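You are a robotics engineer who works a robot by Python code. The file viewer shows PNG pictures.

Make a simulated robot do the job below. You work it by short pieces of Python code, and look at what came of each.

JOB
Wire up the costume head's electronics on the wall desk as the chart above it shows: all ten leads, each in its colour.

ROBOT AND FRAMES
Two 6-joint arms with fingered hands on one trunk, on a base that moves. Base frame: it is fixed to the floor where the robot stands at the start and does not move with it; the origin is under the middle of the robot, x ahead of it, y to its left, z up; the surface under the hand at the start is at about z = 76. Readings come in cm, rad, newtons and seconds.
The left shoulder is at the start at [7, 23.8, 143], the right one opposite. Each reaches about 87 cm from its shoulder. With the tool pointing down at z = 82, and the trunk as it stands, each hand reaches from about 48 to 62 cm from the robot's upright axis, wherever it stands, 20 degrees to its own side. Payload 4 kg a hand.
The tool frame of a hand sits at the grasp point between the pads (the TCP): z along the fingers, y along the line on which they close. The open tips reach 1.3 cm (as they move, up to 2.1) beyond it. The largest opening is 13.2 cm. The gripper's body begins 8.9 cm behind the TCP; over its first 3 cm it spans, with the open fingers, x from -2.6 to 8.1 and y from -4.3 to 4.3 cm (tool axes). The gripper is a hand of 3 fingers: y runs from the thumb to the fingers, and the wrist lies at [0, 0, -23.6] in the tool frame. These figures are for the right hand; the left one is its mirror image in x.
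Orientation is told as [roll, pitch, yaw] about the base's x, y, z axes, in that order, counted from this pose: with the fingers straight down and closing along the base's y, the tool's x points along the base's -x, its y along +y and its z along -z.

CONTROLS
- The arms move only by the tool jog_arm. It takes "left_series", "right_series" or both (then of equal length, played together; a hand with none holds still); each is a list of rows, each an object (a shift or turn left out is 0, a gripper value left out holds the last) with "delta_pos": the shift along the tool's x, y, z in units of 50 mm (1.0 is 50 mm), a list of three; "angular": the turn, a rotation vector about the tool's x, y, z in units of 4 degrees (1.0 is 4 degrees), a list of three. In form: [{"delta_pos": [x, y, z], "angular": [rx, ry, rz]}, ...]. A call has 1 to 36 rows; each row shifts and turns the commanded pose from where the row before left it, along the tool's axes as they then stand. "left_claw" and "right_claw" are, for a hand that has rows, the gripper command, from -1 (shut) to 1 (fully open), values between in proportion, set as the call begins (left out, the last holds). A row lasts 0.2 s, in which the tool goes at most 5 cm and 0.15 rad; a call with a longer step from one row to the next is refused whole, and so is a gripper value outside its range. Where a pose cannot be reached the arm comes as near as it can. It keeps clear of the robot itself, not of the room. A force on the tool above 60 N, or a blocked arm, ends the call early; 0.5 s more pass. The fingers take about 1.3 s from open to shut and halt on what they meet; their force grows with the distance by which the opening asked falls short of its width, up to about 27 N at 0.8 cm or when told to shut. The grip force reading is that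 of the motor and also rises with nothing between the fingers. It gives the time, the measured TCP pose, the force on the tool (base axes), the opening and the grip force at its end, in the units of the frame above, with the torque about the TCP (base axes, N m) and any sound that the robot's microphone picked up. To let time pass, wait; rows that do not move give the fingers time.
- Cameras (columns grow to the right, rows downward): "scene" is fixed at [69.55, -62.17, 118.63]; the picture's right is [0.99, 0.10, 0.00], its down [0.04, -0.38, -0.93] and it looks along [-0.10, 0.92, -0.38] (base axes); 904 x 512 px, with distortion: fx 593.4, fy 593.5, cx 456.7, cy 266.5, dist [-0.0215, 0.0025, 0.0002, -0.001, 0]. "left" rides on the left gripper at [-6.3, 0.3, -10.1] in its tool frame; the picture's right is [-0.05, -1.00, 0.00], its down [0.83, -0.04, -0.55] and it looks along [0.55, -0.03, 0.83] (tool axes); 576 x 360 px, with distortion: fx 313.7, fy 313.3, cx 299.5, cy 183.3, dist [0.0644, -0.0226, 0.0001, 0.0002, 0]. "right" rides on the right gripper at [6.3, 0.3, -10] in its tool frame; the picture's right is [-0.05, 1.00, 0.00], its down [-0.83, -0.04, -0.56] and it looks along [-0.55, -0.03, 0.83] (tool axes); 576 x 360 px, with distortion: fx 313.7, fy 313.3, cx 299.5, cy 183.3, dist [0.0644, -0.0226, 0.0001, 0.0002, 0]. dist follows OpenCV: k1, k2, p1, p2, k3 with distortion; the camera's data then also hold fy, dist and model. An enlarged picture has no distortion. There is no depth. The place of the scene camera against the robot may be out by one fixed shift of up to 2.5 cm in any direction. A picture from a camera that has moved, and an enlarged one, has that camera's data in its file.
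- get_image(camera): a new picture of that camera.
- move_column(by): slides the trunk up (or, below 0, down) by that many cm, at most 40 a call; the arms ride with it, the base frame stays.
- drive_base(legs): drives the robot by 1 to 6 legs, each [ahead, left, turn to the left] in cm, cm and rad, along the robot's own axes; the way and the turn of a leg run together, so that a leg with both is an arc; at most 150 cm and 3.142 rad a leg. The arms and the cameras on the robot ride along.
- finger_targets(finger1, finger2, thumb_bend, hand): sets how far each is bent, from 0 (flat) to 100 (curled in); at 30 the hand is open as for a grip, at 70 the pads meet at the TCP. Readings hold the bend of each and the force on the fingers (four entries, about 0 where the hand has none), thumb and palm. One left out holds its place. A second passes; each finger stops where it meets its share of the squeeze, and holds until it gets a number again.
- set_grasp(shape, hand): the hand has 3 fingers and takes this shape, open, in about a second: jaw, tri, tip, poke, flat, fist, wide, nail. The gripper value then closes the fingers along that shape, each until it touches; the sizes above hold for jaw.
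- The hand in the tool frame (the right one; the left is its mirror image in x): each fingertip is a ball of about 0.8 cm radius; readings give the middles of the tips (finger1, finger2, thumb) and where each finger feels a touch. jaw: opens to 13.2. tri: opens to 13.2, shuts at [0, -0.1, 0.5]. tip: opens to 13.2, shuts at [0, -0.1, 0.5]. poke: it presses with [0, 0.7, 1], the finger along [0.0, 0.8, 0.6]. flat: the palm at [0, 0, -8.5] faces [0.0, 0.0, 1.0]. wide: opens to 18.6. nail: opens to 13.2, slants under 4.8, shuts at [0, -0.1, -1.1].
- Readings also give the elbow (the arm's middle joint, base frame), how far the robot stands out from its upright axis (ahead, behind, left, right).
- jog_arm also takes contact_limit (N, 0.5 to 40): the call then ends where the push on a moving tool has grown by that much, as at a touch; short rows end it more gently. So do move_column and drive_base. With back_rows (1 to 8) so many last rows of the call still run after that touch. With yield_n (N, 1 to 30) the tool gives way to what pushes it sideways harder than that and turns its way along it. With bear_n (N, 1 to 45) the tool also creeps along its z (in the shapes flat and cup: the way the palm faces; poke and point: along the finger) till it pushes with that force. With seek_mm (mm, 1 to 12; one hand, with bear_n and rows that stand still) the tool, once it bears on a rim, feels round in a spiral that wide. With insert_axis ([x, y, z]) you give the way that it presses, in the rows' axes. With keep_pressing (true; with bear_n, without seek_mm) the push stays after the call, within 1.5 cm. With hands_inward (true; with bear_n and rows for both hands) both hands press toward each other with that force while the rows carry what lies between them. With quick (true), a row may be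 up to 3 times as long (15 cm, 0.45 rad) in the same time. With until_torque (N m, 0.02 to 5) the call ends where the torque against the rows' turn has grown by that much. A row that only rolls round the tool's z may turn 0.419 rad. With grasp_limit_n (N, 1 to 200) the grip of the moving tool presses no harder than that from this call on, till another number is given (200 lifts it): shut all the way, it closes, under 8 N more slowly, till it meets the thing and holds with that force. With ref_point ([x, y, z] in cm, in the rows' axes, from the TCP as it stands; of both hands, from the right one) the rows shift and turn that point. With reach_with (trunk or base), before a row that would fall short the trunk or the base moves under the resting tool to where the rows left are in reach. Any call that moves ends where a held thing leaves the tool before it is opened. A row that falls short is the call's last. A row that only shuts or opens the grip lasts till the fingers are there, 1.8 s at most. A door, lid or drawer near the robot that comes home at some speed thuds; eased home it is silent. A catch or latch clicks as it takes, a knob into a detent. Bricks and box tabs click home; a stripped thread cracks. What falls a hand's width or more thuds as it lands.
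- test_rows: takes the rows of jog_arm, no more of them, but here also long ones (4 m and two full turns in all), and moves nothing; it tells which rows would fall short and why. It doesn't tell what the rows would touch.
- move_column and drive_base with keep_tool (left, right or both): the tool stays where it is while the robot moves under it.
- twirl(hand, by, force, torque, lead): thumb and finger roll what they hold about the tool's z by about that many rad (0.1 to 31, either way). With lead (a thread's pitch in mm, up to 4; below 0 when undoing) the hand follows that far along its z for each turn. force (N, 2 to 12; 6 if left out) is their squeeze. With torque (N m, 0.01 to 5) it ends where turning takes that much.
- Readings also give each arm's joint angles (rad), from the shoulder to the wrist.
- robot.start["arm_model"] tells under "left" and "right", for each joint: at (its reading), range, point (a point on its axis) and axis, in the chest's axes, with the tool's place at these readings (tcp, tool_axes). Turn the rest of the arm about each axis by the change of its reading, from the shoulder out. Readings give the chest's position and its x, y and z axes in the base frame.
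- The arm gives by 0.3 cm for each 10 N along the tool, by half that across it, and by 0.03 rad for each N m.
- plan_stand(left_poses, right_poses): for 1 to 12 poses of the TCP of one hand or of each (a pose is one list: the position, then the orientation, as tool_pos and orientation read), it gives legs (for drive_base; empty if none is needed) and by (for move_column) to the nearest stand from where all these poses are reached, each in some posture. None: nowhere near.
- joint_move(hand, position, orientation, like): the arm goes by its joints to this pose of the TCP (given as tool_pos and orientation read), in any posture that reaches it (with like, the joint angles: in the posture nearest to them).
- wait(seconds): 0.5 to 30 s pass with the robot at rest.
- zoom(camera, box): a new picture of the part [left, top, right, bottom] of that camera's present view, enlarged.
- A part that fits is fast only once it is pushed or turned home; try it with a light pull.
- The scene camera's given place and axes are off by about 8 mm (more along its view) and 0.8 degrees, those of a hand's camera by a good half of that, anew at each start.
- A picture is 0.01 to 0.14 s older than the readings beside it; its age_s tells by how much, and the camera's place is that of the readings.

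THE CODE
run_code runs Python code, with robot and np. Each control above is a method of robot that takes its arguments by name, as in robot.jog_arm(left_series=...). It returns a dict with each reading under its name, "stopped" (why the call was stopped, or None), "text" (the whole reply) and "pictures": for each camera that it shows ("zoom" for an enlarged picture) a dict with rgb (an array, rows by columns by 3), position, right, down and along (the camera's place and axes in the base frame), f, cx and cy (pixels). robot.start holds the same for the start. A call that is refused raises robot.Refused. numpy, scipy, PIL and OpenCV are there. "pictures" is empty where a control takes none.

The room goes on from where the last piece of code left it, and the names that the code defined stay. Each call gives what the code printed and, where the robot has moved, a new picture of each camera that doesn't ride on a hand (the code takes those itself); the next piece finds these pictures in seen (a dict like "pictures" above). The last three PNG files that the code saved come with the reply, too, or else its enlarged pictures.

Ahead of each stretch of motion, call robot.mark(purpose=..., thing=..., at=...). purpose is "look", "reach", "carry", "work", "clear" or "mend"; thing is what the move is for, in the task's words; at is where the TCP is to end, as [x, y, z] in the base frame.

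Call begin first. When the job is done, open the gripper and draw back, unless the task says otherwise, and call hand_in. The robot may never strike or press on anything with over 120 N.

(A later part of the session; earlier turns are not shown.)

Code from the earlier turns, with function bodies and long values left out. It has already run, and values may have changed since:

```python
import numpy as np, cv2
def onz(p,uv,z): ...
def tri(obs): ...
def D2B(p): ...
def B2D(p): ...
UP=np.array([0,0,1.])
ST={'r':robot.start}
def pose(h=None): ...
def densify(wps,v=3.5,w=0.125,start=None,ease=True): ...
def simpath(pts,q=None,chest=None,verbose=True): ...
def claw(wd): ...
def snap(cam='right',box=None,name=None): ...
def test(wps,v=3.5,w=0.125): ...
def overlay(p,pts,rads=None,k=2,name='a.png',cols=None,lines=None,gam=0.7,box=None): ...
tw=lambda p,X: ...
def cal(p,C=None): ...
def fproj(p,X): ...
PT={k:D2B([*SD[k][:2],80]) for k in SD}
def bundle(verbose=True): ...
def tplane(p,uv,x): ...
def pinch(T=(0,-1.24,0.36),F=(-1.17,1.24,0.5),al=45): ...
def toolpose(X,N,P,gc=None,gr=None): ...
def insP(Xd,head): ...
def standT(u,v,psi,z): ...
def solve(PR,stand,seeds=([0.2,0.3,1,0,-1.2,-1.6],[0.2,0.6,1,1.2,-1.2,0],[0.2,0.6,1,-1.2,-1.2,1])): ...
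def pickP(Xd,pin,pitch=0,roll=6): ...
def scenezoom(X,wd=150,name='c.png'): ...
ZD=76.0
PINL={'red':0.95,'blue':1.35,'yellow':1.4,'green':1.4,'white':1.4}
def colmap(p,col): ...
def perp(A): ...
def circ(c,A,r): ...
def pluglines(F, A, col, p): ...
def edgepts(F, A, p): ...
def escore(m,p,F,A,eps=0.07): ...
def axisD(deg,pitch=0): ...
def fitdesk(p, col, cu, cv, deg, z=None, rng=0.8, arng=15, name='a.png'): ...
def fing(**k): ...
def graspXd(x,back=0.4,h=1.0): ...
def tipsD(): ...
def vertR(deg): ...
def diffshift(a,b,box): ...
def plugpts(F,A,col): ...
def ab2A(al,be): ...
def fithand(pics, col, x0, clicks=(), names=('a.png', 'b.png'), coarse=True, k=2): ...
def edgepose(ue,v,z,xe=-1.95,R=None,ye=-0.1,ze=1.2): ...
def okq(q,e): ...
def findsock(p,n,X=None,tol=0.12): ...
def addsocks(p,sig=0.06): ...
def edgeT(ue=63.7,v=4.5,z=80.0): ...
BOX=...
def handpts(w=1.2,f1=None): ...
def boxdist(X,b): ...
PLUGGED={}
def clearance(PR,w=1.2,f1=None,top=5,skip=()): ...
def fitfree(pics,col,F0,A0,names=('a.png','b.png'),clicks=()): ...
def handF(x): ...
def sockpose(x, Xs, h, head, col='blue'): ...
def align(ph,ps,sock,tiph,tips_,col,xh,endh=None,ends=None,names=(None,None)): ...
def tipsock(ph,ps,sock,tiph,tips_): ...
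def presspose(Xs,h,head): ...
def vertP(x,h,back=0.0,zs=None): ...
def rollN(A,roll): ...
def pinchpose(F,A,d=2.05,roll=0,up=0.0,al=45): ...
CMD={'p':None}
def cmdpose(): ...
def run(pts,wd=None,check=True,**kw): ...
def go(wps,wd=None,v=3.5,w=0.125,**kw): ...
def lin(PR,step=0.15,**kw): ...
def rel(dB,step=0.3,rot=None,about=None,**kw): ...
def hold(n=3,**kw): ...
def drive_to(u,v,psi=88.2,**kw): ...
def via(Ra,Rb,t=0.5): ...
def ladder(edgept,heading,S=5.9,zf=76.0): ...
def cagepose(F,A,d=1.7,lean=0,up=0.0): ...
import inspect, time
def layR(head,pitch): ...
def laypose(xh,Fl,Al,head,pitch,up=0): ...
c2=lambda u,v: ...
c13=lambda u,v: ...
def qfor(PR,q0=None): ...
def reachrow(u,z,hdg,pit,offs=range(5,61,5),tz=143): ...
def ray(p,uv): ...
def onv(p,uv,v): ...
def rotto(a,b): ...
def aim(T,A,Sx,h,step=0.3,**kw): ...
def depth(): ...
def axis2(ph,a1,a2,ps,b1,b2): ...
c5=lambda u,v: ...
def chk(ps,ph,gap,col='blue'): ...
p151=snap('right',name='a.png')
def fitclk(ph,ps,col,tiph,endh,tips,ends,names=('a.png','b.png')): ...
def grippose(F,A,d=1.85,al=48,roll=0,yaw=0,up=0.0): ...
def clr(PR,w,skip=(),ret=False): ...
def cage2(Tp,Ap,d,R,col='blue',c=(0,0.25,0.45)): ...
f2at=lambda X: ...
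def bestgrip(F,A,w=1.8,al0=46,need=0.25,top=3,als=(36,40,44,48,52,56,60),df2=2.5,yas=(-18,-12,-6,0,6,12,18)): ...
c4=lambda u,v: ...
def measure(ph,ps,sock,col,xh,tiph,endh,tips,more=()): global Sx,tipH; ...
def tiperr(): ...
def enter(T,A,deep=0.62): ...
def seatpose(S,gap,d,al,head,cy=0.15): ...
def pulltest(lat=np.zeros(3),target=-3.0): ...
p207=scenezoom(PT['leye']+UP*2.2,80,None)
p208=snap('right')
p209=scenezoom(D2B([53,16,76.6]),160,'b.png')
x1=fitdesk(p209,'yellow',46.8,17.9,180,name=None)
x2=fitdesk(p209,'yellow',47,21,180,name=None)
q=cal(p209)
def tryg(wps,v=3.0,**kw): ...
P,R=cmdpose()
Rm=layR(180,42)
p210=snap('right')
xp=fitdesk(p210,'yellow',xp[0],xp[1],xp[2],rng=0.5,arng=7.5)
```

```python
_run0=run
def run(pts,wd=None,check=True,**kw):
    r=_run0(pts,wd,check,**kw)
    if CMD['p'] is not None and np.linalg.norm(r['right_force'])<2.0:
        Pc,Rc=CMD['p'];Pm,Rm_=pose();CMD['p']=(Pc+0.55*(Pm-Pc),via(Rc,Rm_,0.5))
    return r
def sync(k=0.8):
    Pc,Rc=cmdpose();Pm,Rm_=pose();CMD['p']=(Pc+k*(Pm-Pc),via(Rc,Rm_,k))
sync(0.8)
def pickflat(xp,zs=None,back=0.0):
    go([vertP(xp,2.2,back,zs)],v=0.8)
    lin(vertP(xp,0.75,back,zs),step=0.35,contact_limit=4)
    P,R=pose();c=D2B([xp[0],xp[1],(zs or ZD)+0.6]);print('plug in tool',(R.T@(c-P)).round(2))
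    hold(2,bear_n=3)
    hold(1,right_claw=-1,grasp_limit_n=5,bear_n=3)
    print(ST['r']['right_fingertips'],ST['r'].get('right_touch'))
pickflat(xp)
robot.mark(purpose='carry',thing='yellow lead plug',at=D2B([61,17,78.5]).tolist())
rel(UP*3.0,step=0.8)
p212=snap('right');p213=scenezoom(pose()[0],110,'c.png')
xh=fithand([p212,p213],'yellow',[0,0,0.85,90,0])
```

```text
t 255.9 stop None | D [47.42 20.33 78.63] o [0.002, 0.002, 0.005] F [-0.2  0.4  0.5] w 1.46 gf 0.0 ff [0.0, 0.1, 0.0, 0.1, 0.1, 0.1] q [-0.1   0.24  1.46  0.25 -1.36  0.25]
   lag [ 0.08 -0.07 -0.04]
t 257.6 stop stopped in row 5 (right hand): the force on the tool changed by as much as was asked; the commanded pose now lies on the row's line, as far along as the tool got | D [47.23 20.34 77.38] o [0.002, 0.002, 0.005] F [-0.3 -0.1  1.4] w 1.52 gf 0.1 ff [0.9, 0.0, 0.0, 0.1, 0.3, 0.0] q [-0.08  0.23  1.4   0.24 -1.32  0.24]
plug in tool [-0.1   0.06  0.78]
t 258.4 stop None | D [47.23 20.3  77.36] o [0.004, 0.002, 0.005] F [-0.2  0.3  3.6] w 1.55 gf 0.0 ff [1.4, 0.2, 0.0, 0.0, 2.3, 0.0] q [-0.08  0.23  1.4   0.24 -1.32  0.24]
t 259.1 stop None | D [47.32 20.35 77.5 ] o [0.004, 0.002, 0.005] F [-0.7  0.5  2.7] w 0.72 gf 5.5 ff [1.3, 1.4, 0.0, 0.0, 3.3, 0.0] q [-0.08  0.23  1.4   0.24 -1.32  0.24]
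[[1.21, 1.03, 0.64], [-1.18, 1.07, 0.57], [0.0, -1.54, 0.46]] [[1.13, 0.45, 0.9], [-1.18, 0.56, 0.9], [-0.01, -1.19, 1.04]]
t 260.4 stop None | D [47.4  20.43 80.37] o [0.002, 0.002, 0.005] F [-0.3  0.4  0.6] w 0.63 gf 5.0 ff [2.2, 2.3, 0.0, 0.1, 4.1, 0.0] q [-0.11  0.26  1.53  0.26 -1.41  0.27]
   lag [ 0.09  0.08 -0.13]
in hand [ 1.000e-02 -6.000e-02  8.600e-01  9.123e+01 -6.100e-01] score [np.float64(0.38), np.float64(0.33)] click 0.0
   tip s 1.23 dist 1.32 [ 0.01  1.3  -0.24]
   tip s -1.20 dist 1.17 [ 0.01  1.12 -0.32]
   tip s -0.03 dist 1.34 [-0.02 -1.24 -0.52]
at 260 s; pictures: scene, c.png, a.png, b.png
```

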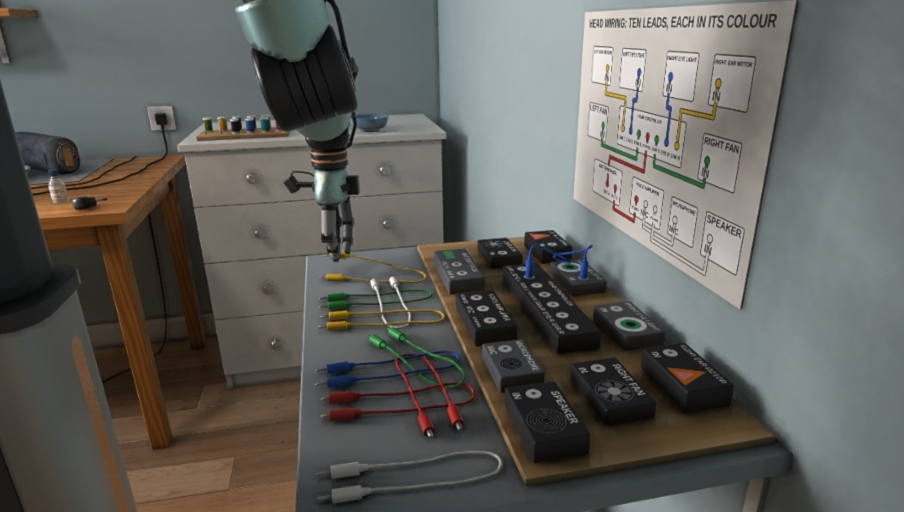

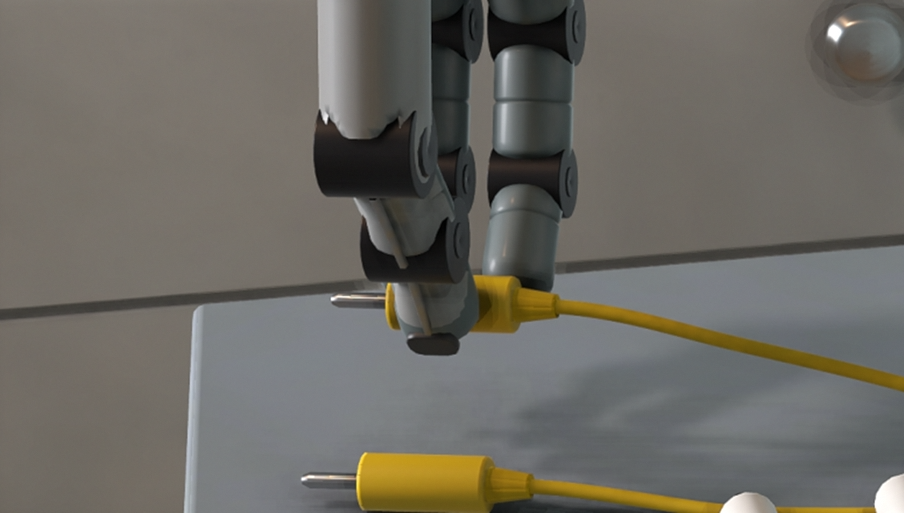

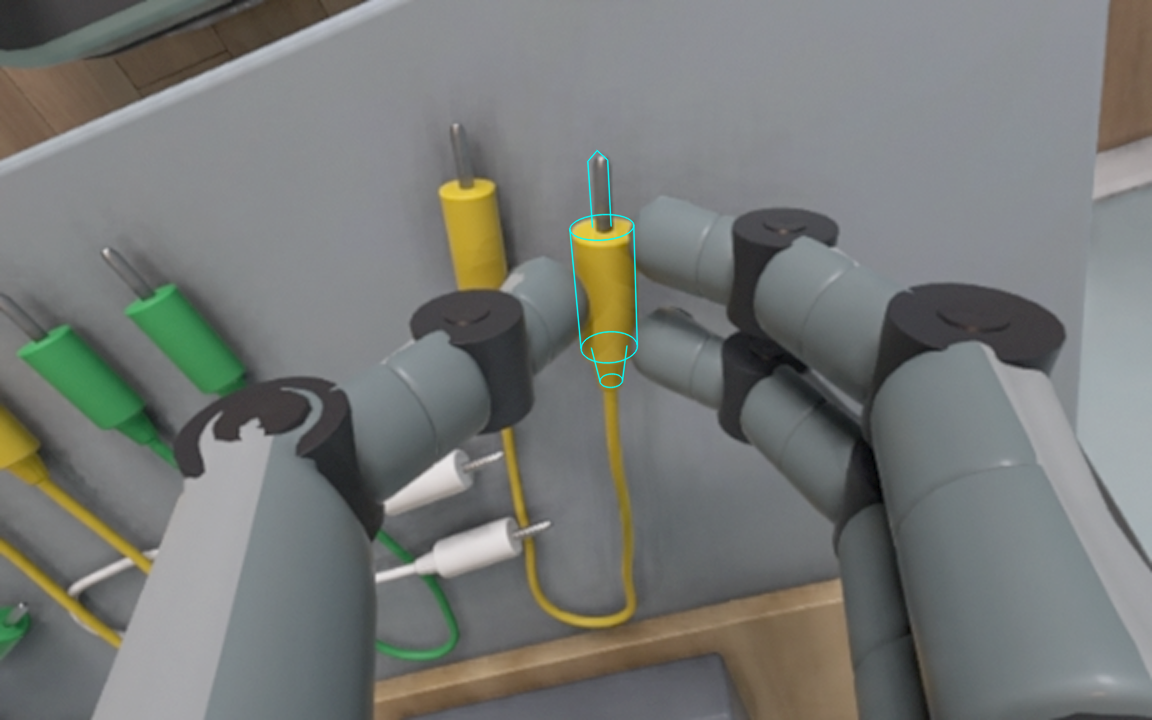

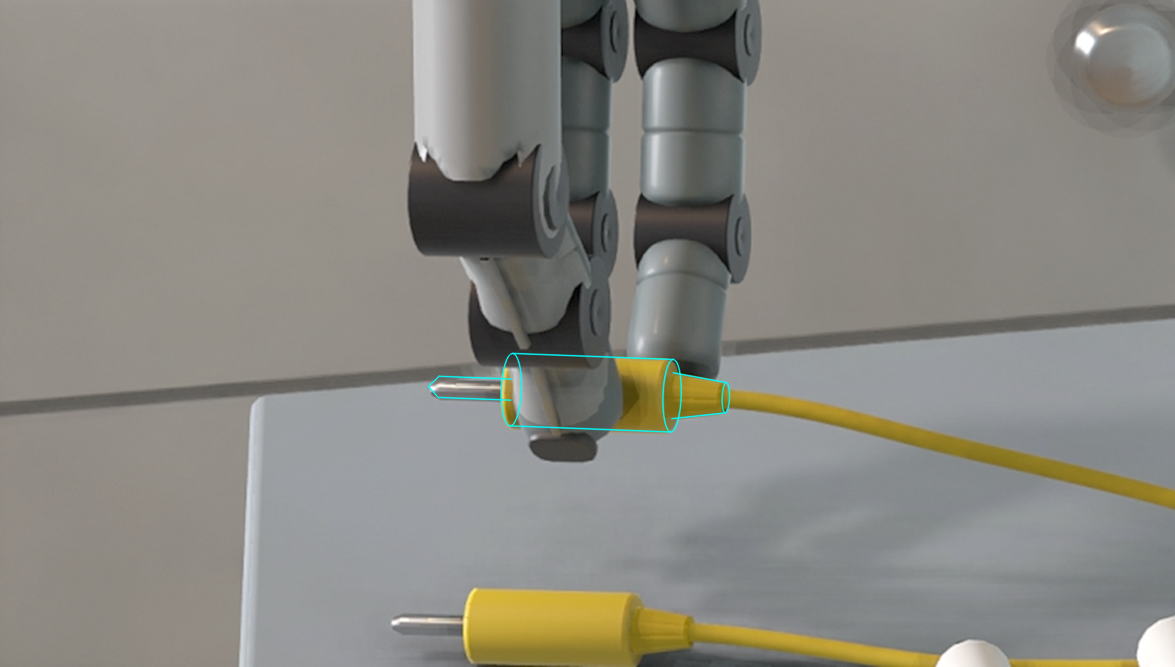

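```python
def layplan(xh,edge,head,S=6.8,col='blue',zf=76.0,lift=0.12):
    th=np.degrees(np.arcsin((edge[2]+0.18-zf-0.1)/S));A=axisD(head,th);Tp=D2B(np.array(edge)+[0,0,0.18])+A*S
    R=layR(head,th-(90-xh[3]));Fh,Ah=handF(xh)
    return (Tp+UP*lift-R@(Fh+Ah*PINL[col]),R),Tp-A*PINL[col],A
PRl,Fl,Al=layplan(xh,(63.95,16.2,79.43),168,6.8,'yellow');print(B2D(PRl[0]),B2D(Fl),clr(PRl,2.2,ret=True))
Rl=PRl[1];P,R=cmdpose();pl=B2D(PRl[0])
tryg([(D2B([49,20.3,85]),via(R,Rl,0.5)),(D2B([56,19,87.5]),Rl),(D2B(pl+[2.8,-0.4,6]),Rl),(D2B(pl+[0.8,-0.1,2.2]),Rl),(D2B(pl+[0,0,0.6]),Rl)],v=2.2)
lin(PRl,step=0.3,contact_limit=2.5)
p214=snap('right',name='a.png');p215=scenezoom(pose()[0],130,'b.png')
```

```text
[60.13430286 17.10617733 78.37465035] [59.42606327 17.16159244 76.82264706] (np.float64(0.42681444422188974), ('f1nail', 'desk'))
sim n 14 err 0.00 marg [1.02 0.53 0.86 2.5  0.35 2.73] maxdq 0.16 min|q5| 1.37 qend [-0.06  0.22  1.31 -0.34 -1.37  0.27]
min clr (np.float64(1.1262580590941702), ('f2_0', 'bat'))
t 263.7 stop None | D [60.08 16.98 79.04] o [-0.004, -0.568, 0.103] F [0.2 0.3 0.1] w 0.62 gf 4.4 ff [2.1, 2.3, 0.0, 0.0, 4.1, 0.1] q [-0.07  0.22  1.32 -0.34 -1.37  0.27]
   lag [-0.06 -0.13  0.07]
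t 264.8 stop None | D [60.14 17.04 78.34] o [-0.004, -0.568, 0.103] F [-0.2 -0.3  0.2] w 0.62 gf 5.0 ff [2.2, 2.2, 0.0, 0.1, 4.1, 0.1] q [-0.06  0.22  1.29 -0.34 -1.35  0.28]
   lag [ 0.   -0.07 -0.03]
at 265 s; pictures: scene, a.png, b.png
```

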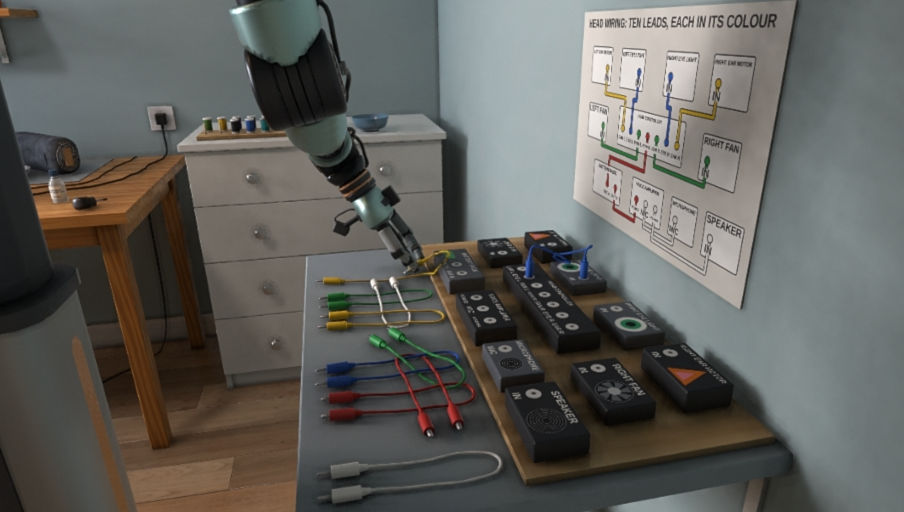

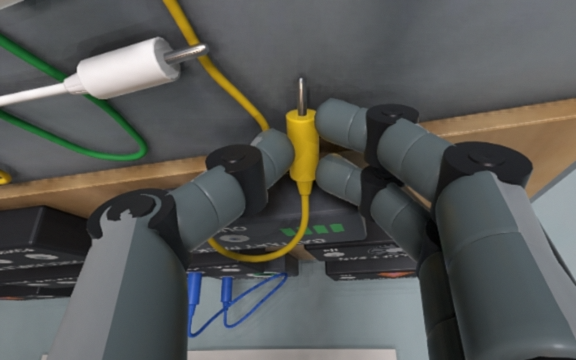

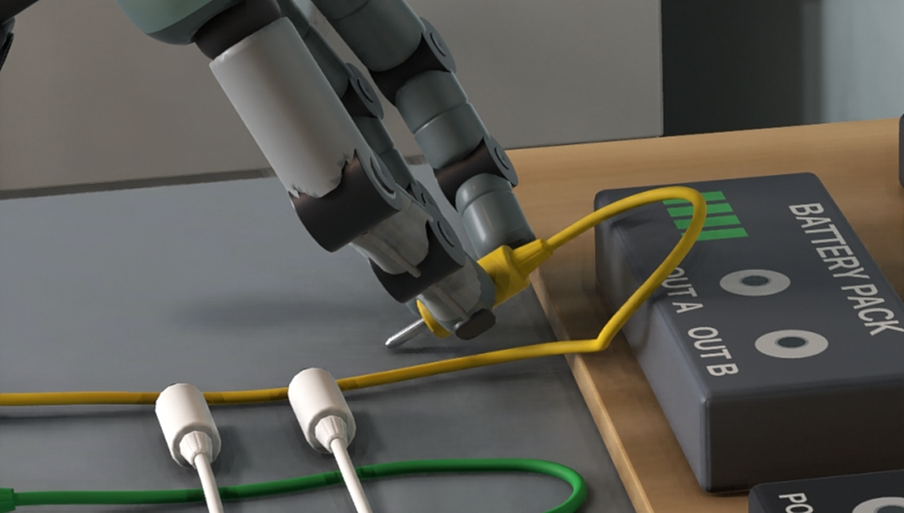

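```python
robot.mark(purpose='clear',thing='yellow lead plug',at=pose()[0].tolist())
hold(4,right_claw=claw(2.2))
p216=snap('right');p217=scenezoom(pose()[0],130,'c.png')
FA,AA=fitfree([p216,p217],'yellow',Fl,Al)
```

```text
t 266.6 stop None | D [60.13 17.1  78.3 ] o [-0.004, -0.568, 0.103] F [ 0.6  0.  -0.2] w 2.02 gf 0.0 ff [0.0, 0.0, 0.0, 0.0, 0.0, 0.1] q [-0.06  0.22  1.28 -0.34 -1.35  0.28]
in hand [ 3.300e-01  9.000e-02  1.430e+00  9.005e+01 -1.053e+01] score [np.float64(0.08), np.float64(0.05)] click 0.0
   tip s 0.54 dist 2.10 [ 0.35  1.9  -0.83]
   tip s -1.82 dist 1.71 [ 0.28  1.49 -0.78]
   tip s 0.06 dist 2.30 [-0.38 -2.03 -1.01]
front [59.48 17.09 76.23] heading -179.7 down 31.8
at 267 s; pictures: scene, c.png, a.png, b.png
```

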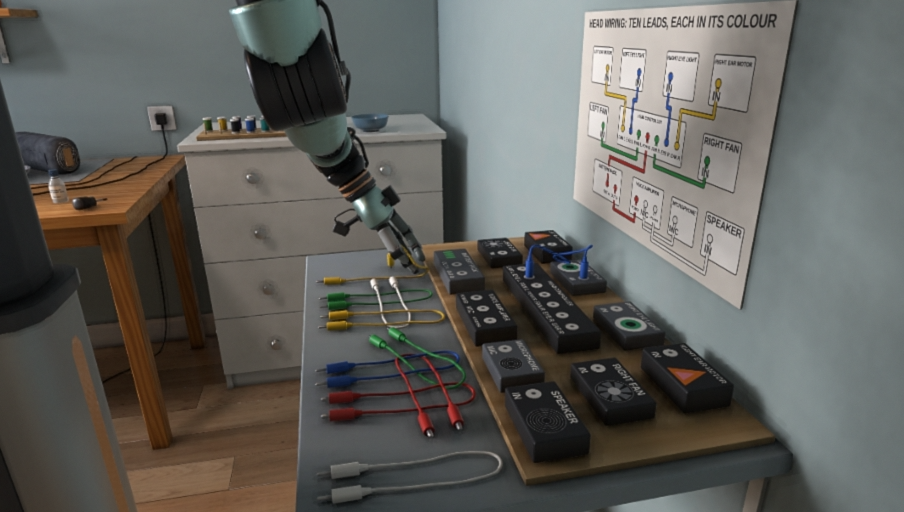

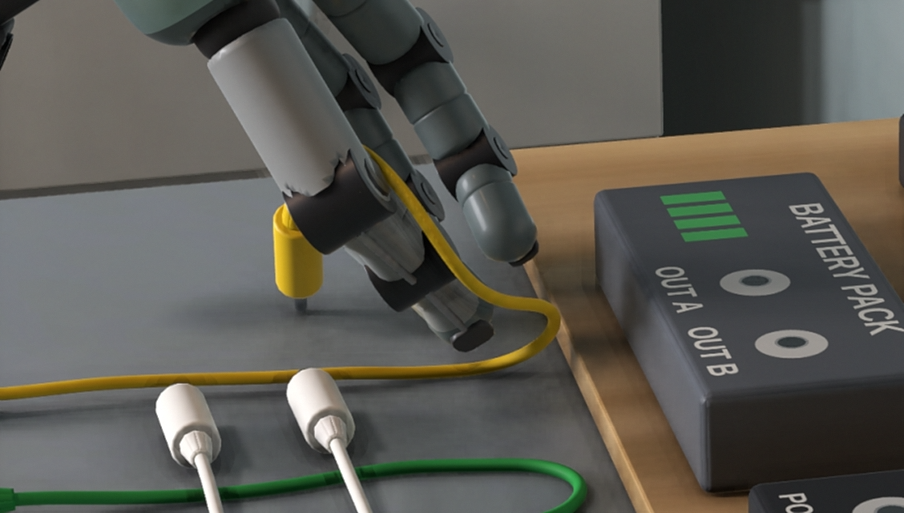

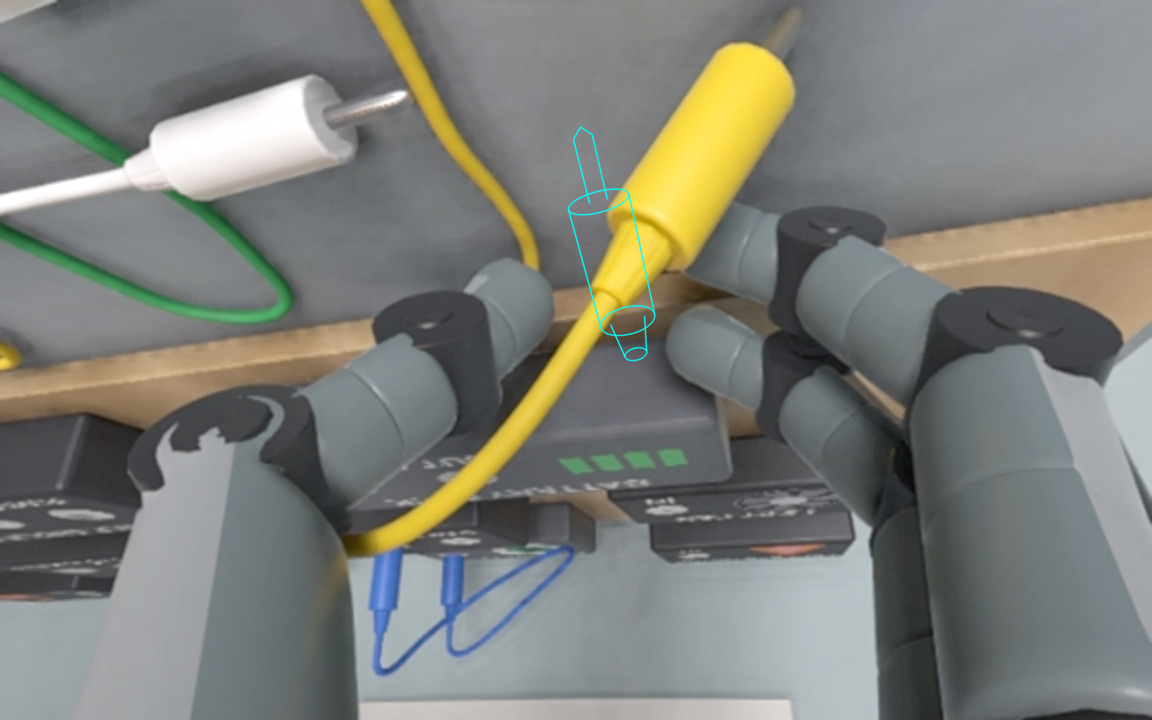

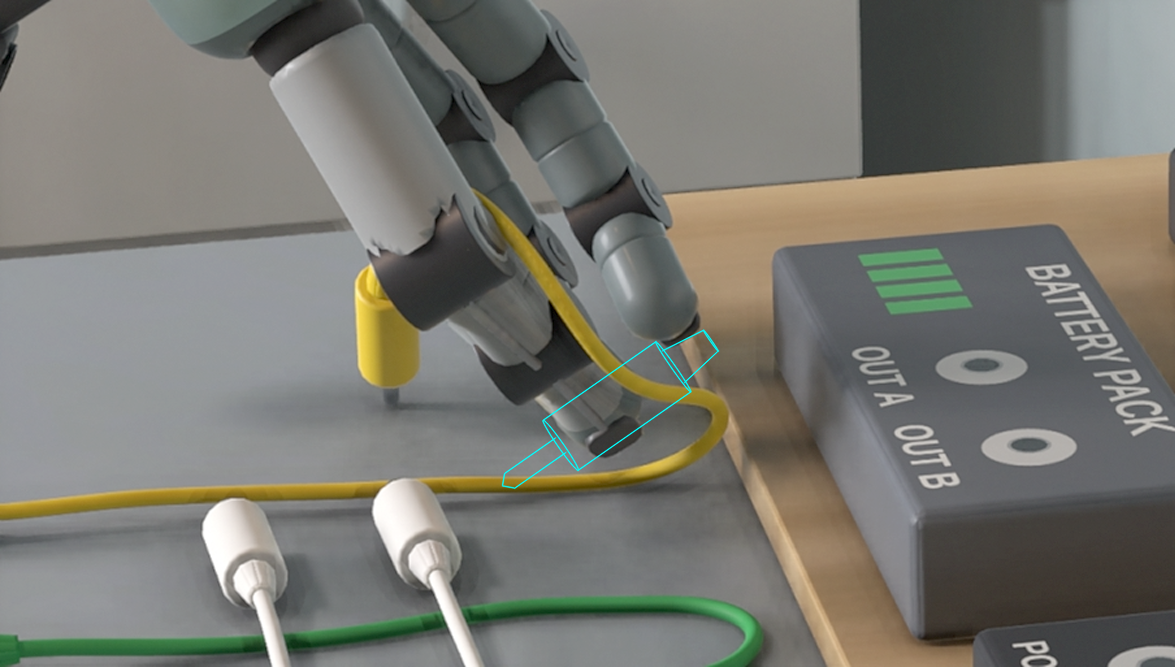

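```python
time.sleep(1.0)
p216=snap('right');p217=scenezoom(pose()[0],130,'c.png')
Tq,_=tri([(cal(p216),c2(800,10)),(cal(p217),(301,313))]);print(B2D(Tq),_)
q=cal(p216);o=q['position'];d=ray(q,c2(608,302))[0];b=(o-Tq)@d;c=((o-Tq)**2).sum()-25
for sg in (-1,1): E=o+d*(-b+sg*np.sqrt(max(b*b-c,0)));print(B2D(E).round(2),fproj(cal(p217),E))
E=o+d*(-b-np.sqrt(max(b*b-c,0)));A0=(Tq-E)/5
FA,AA=fitfree([p216,p217],'yellow',Tq-A0*1.4,A0,clicks=[(0,'tip',c2(800,10)),(0,'end',c2(608,302)),(1,'tip',(301,313))])
print(tipsD())
```

```text
[56.61730671 20.73833345 75.9206526 ] [0.04473510811754179, 0.04473510811753718]
[56.86 17.82 79.98] [[317.55333747 204.30842376]]
[58.91 17.35 78.79] [[403.14514376 247.16967175]]
in hand [ 3.23  1.26 -1.88 43.63 34.18] score [np.float64(-0.01), np.float64(0.0)] click 0.077
   tip s 0.68 dist 3.19 [-2.41  0.24  2.07]
   tip s -0.64 dist 5.10 [-4.06  1.02  2.91]
   tip s -2.27 dist 4.57 [-1.93 -1.94  3.66]
front [56.68 19.92 77.07] heading 93.7 down 54.5
[[59.84 19.09 77.14]
 [61.85 18.69 78.39]
 [59.93 15.14 77.95]]
at 269 s; pictures: c.png, a.png, b.png
```

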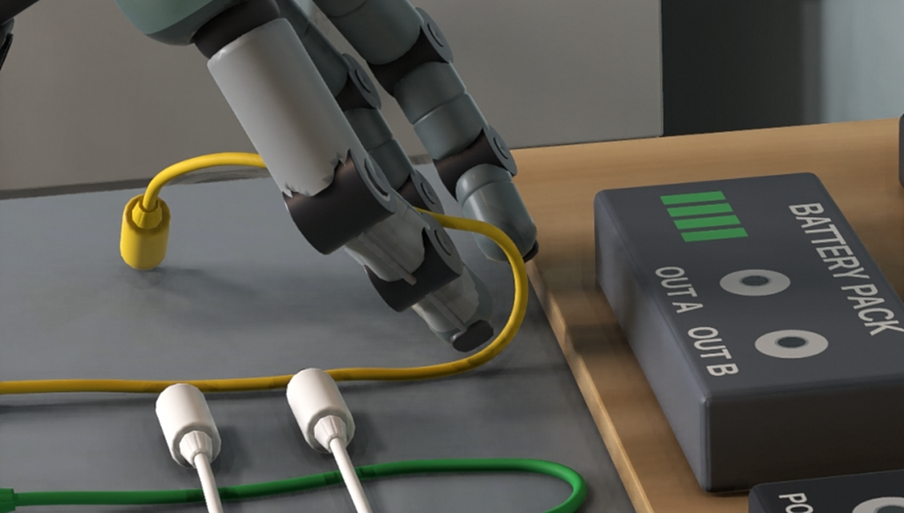

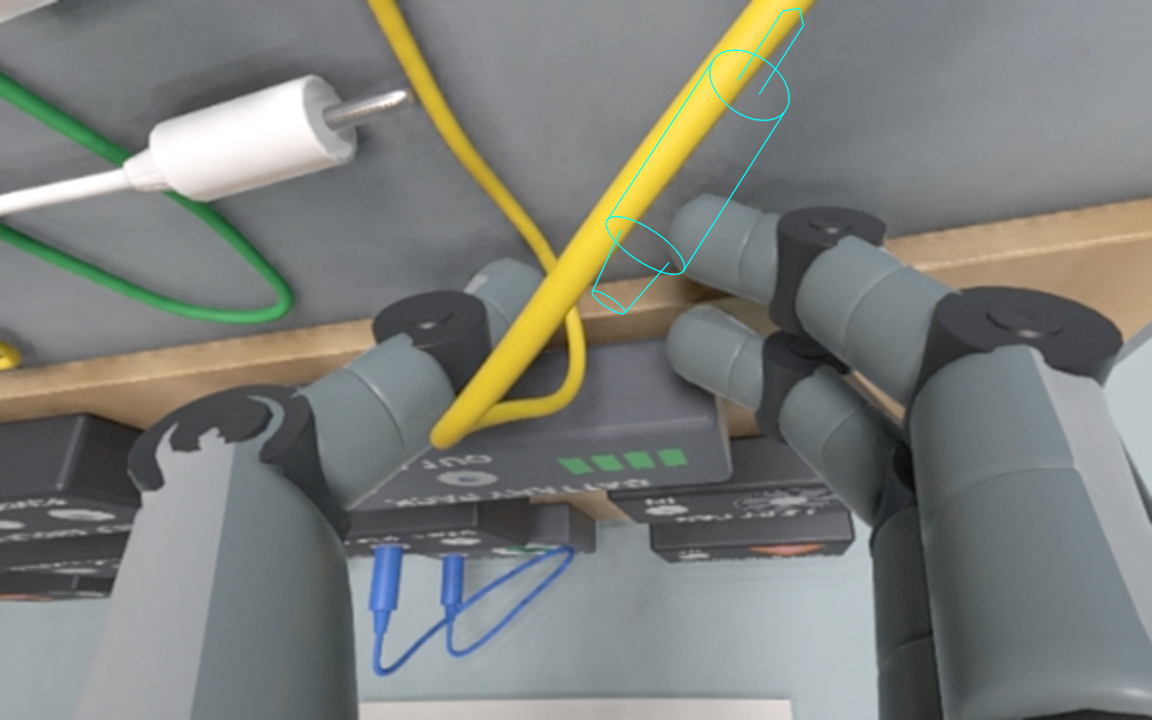

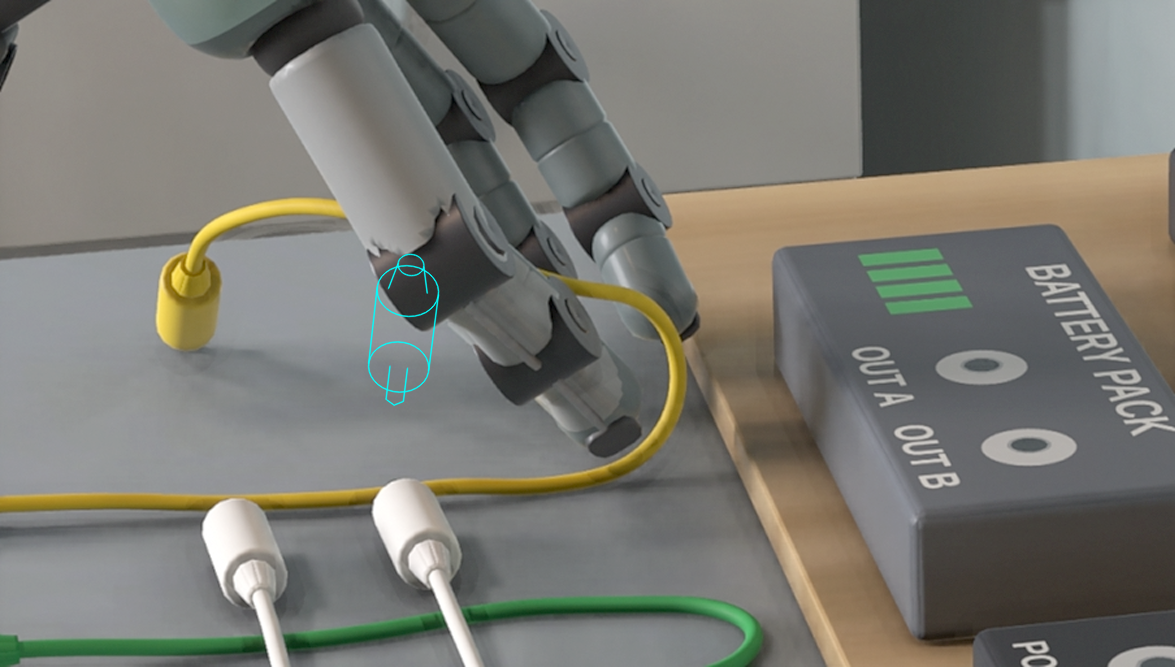

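```python
robot.mark(purpose='mend',thing='yellow lead (let it lie and pick again)',at=D2B([52,20,84]).tolist())
P,R=cmdpose()
go([(P+UP*0.8+D2B([-0.3,-0.8,0]),via(R,vertR(165),0.3)),(P+UP*3+D2B([-2,-1.2,0]),via(R,vertR(165),0.7)),(D2B([53,18,84.5]),vertR(160))],wd=6.0,v=1.5)
time.sleep(1.5)
p218=snap('right',name='a.png');p219=scenezoom(D2B([53,19,77]),170,'b.png')
```

```text
t 271.4 stop None | D [52.94 17.92 84.36] o [0.006, 0.0, -0.031] F [-0.4  0.3 -0.1] w 5.96 gf 0.0 ff [0.0, 0.0, 0.0, 0.0, 0.0, 0.1] q [-0.21  0.48  1.67  0.48 -1.44  0.36]
   lag [-0.06 -0.08 -0.14]
at 273 s; pictures: scene, a.png, b.png
```

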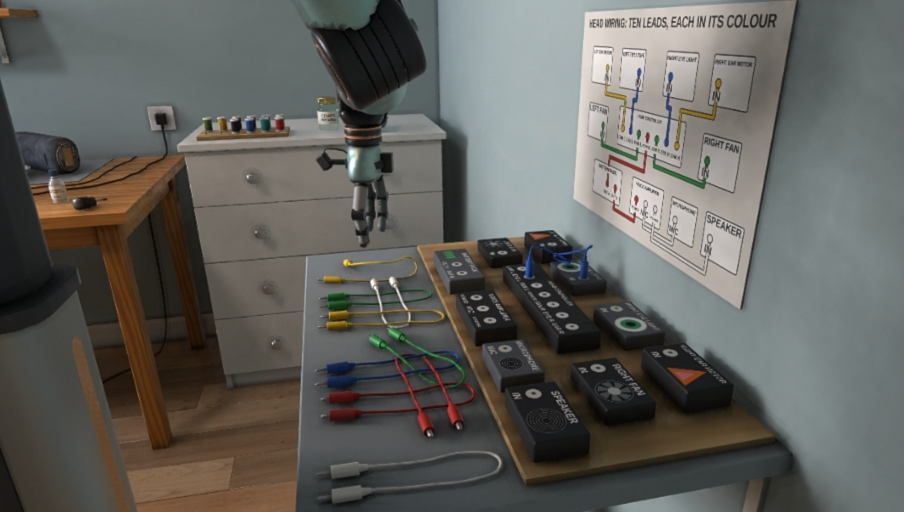

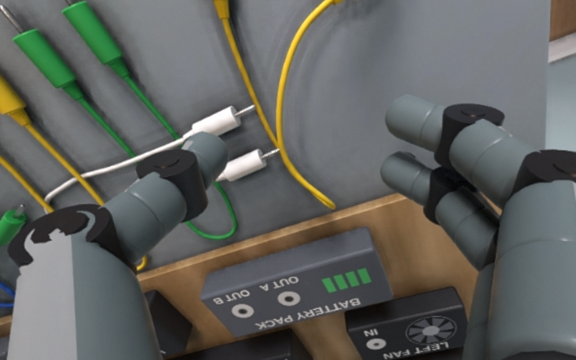

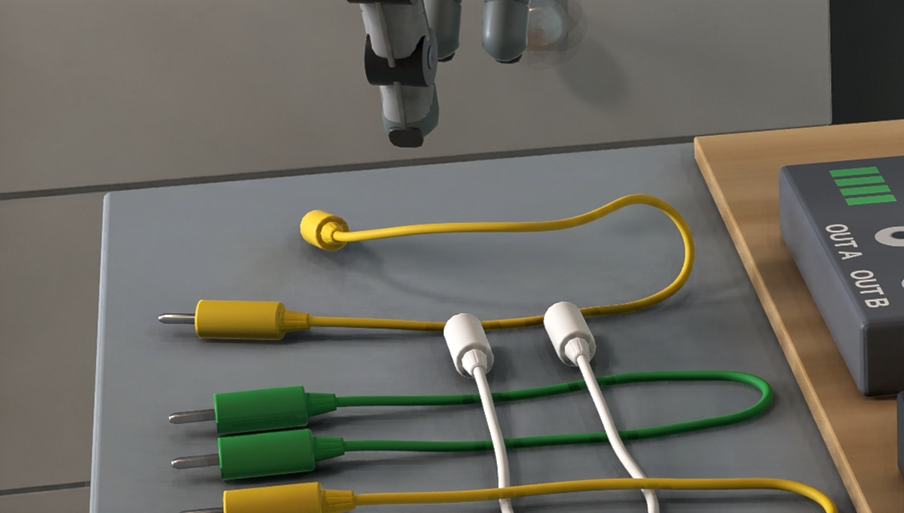

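```python
for z in (76.6,77.0): print(z,B2D(onz(cal(p219),(317,228),z)[0]).round(2))
for z in (77.6,78.0,78.4): print(z,B2D(onz(cal(p219),(341,237),z)[0]).round(2))
robot.mark(purpose='reach',thing='yellow lead plug',at=D2B([50.5,23,78]).tolist())
Rg=layR(112,-10)
go([(D2B([51.3,21.2,83]),Rg)],wd=2.0,v=1.5)
p220=snap('right',name='a.png');p221=scenezoom(D2B([51,23,78]),100,'b.png')
```

```text
76.6 [48.75 23.98 76.6 ]
77.0 [48.73 22.94 77.  ]
77.6 [49.43 20.36 77.6 ]
78.0 [49.4  19.33 78.  ]
78.4 [49.37 18.31 78.4 ]
t 275.5 stop None | D [51.15 21.33 83.25] o [-0.002, 0.177, -0.873] F [-0.7 -0.8 -0.1] w 2.12 gf 0.0 ff [0.0, 0.0, 0.1, 0.0, 0.1, 0.0] q [-0.21  0.46  1.63  0.52 -1.25  1.17]
   lag [-0.15  0.13  0.25]
at 276 s; pictures: scene, a.png, b.png
```

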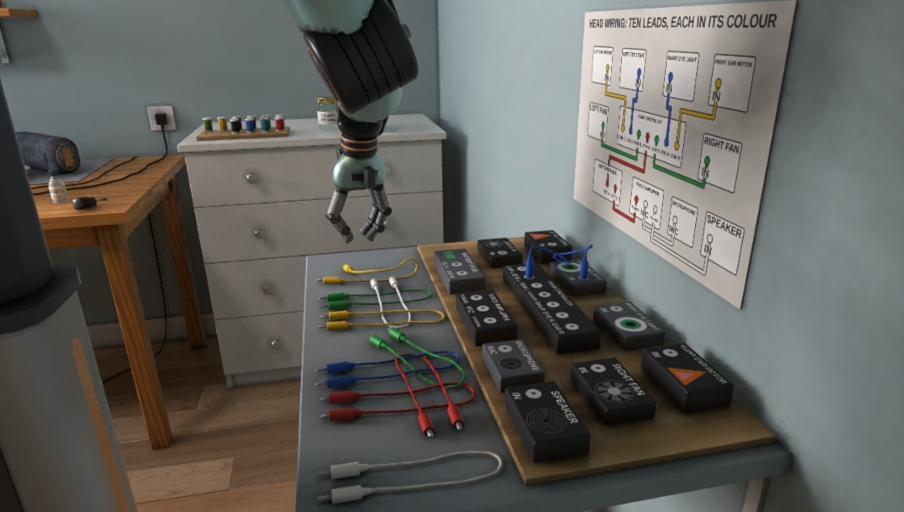

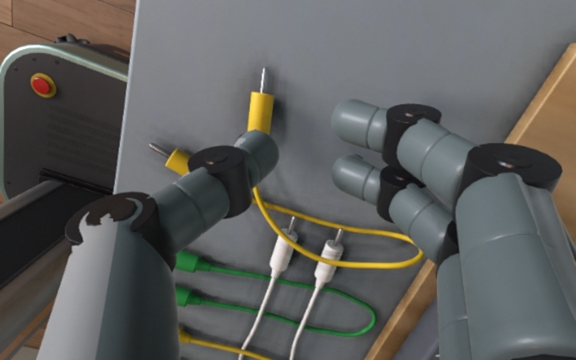

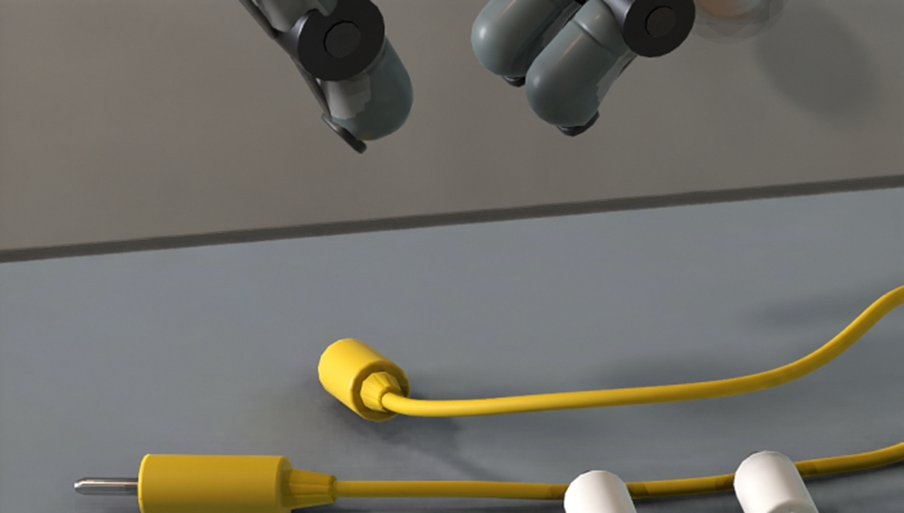

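```python
F0,e=tri([(cal(p220),(262,96)),(cal(p221),(343,366))]);print(B2D(F0),e)
A0=axisD(105,8)
FA,AA=fitfree([p220,p221],'yellow',F0,A0,clicks=[(0,'tip',(264,68)),(1,'end',(390,402)),(1,'rear',(380,391))])
```

```text
[48.53862797 21.59986049 76.66529516] [0.017322147923360027, 0.01732214792338225]
in hand [-1.06 -2.47  6.18 71.07  9.59] score [np.float64(0.23), np.float64(0.51)] click 0.041
   tip s 1.01 dist 7.40 [ 1.33  4.1  -6.02]
   tip s -1.23 dist 7.07 [ 1.02  4.53 -5.33]
   tip s -0.75 dist 5.84 [ 1.76  0.75 -5.51]
front [48.54 21.65 76.65] heading 102.3 down 8.7
at 276 s; pictures: a.png, b.png
```

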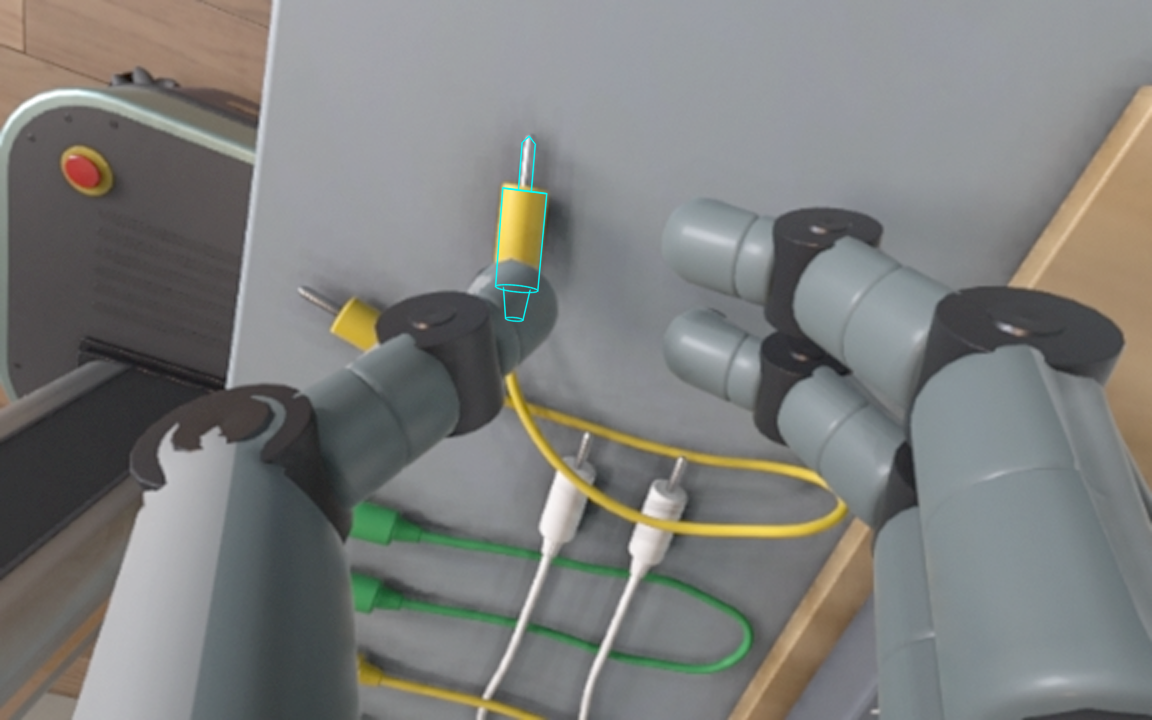

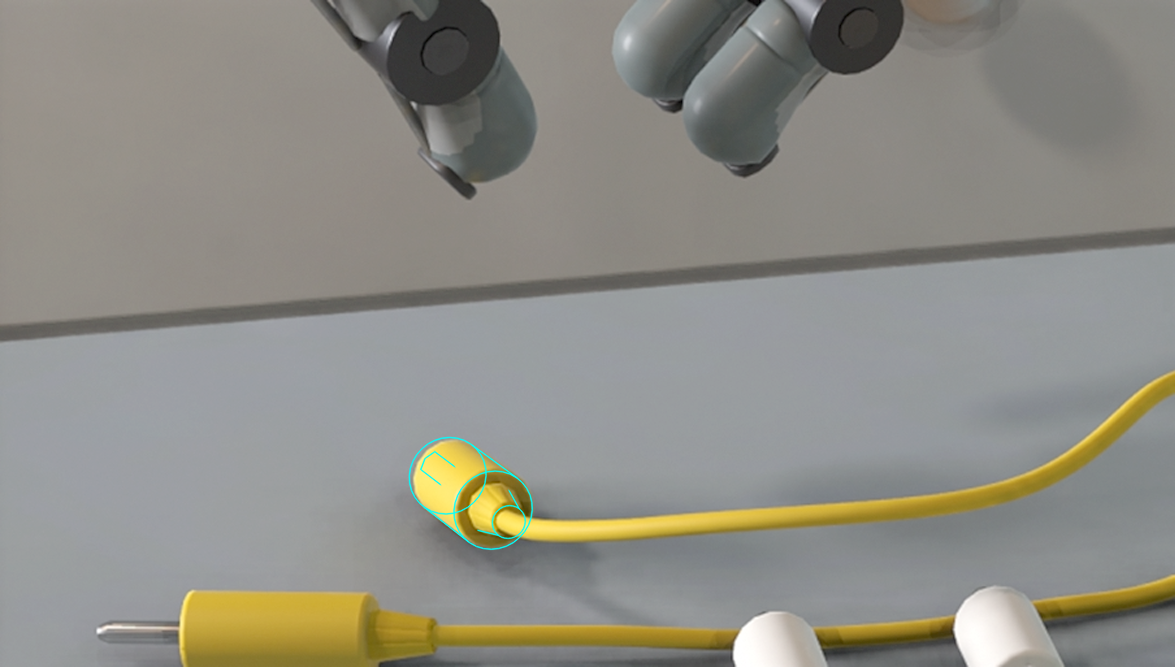

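```python
def boxlines(k,z0=76.7):
    b=BOX[k];c=[(b[0],b[2]),(b[0],b[3]),(b[1],b[3]),(b[1],b[2])]
    L=[np.array([D2B([*np.array(c[i])*(1-t)+np.array(c[(i+1)%4])*t,b[4]]) for t in np.linspace(0,1,8)]) for i in range(4)]
    return L+[np.array([D2B([*p,z]) for z in (z0,b[4])]) for p in c]
def okpts(q,L): return [l for l in L if ((l-q['position'])@q['along']).min()>3]
for p,n,k,bx in ((p218,'a.png',4,(170,210,410,350)),(p217,'b.png',1.3,None),(p151,'c.png',2.2,None)):
    q=cal(p);overlay(q,[],lines=okpts(q,boxlines('bat')+boxlines('amp')),name=n,k=k,box=bx)
```

```text
at 276 s; pictures: a.png, b.png, c.png
```

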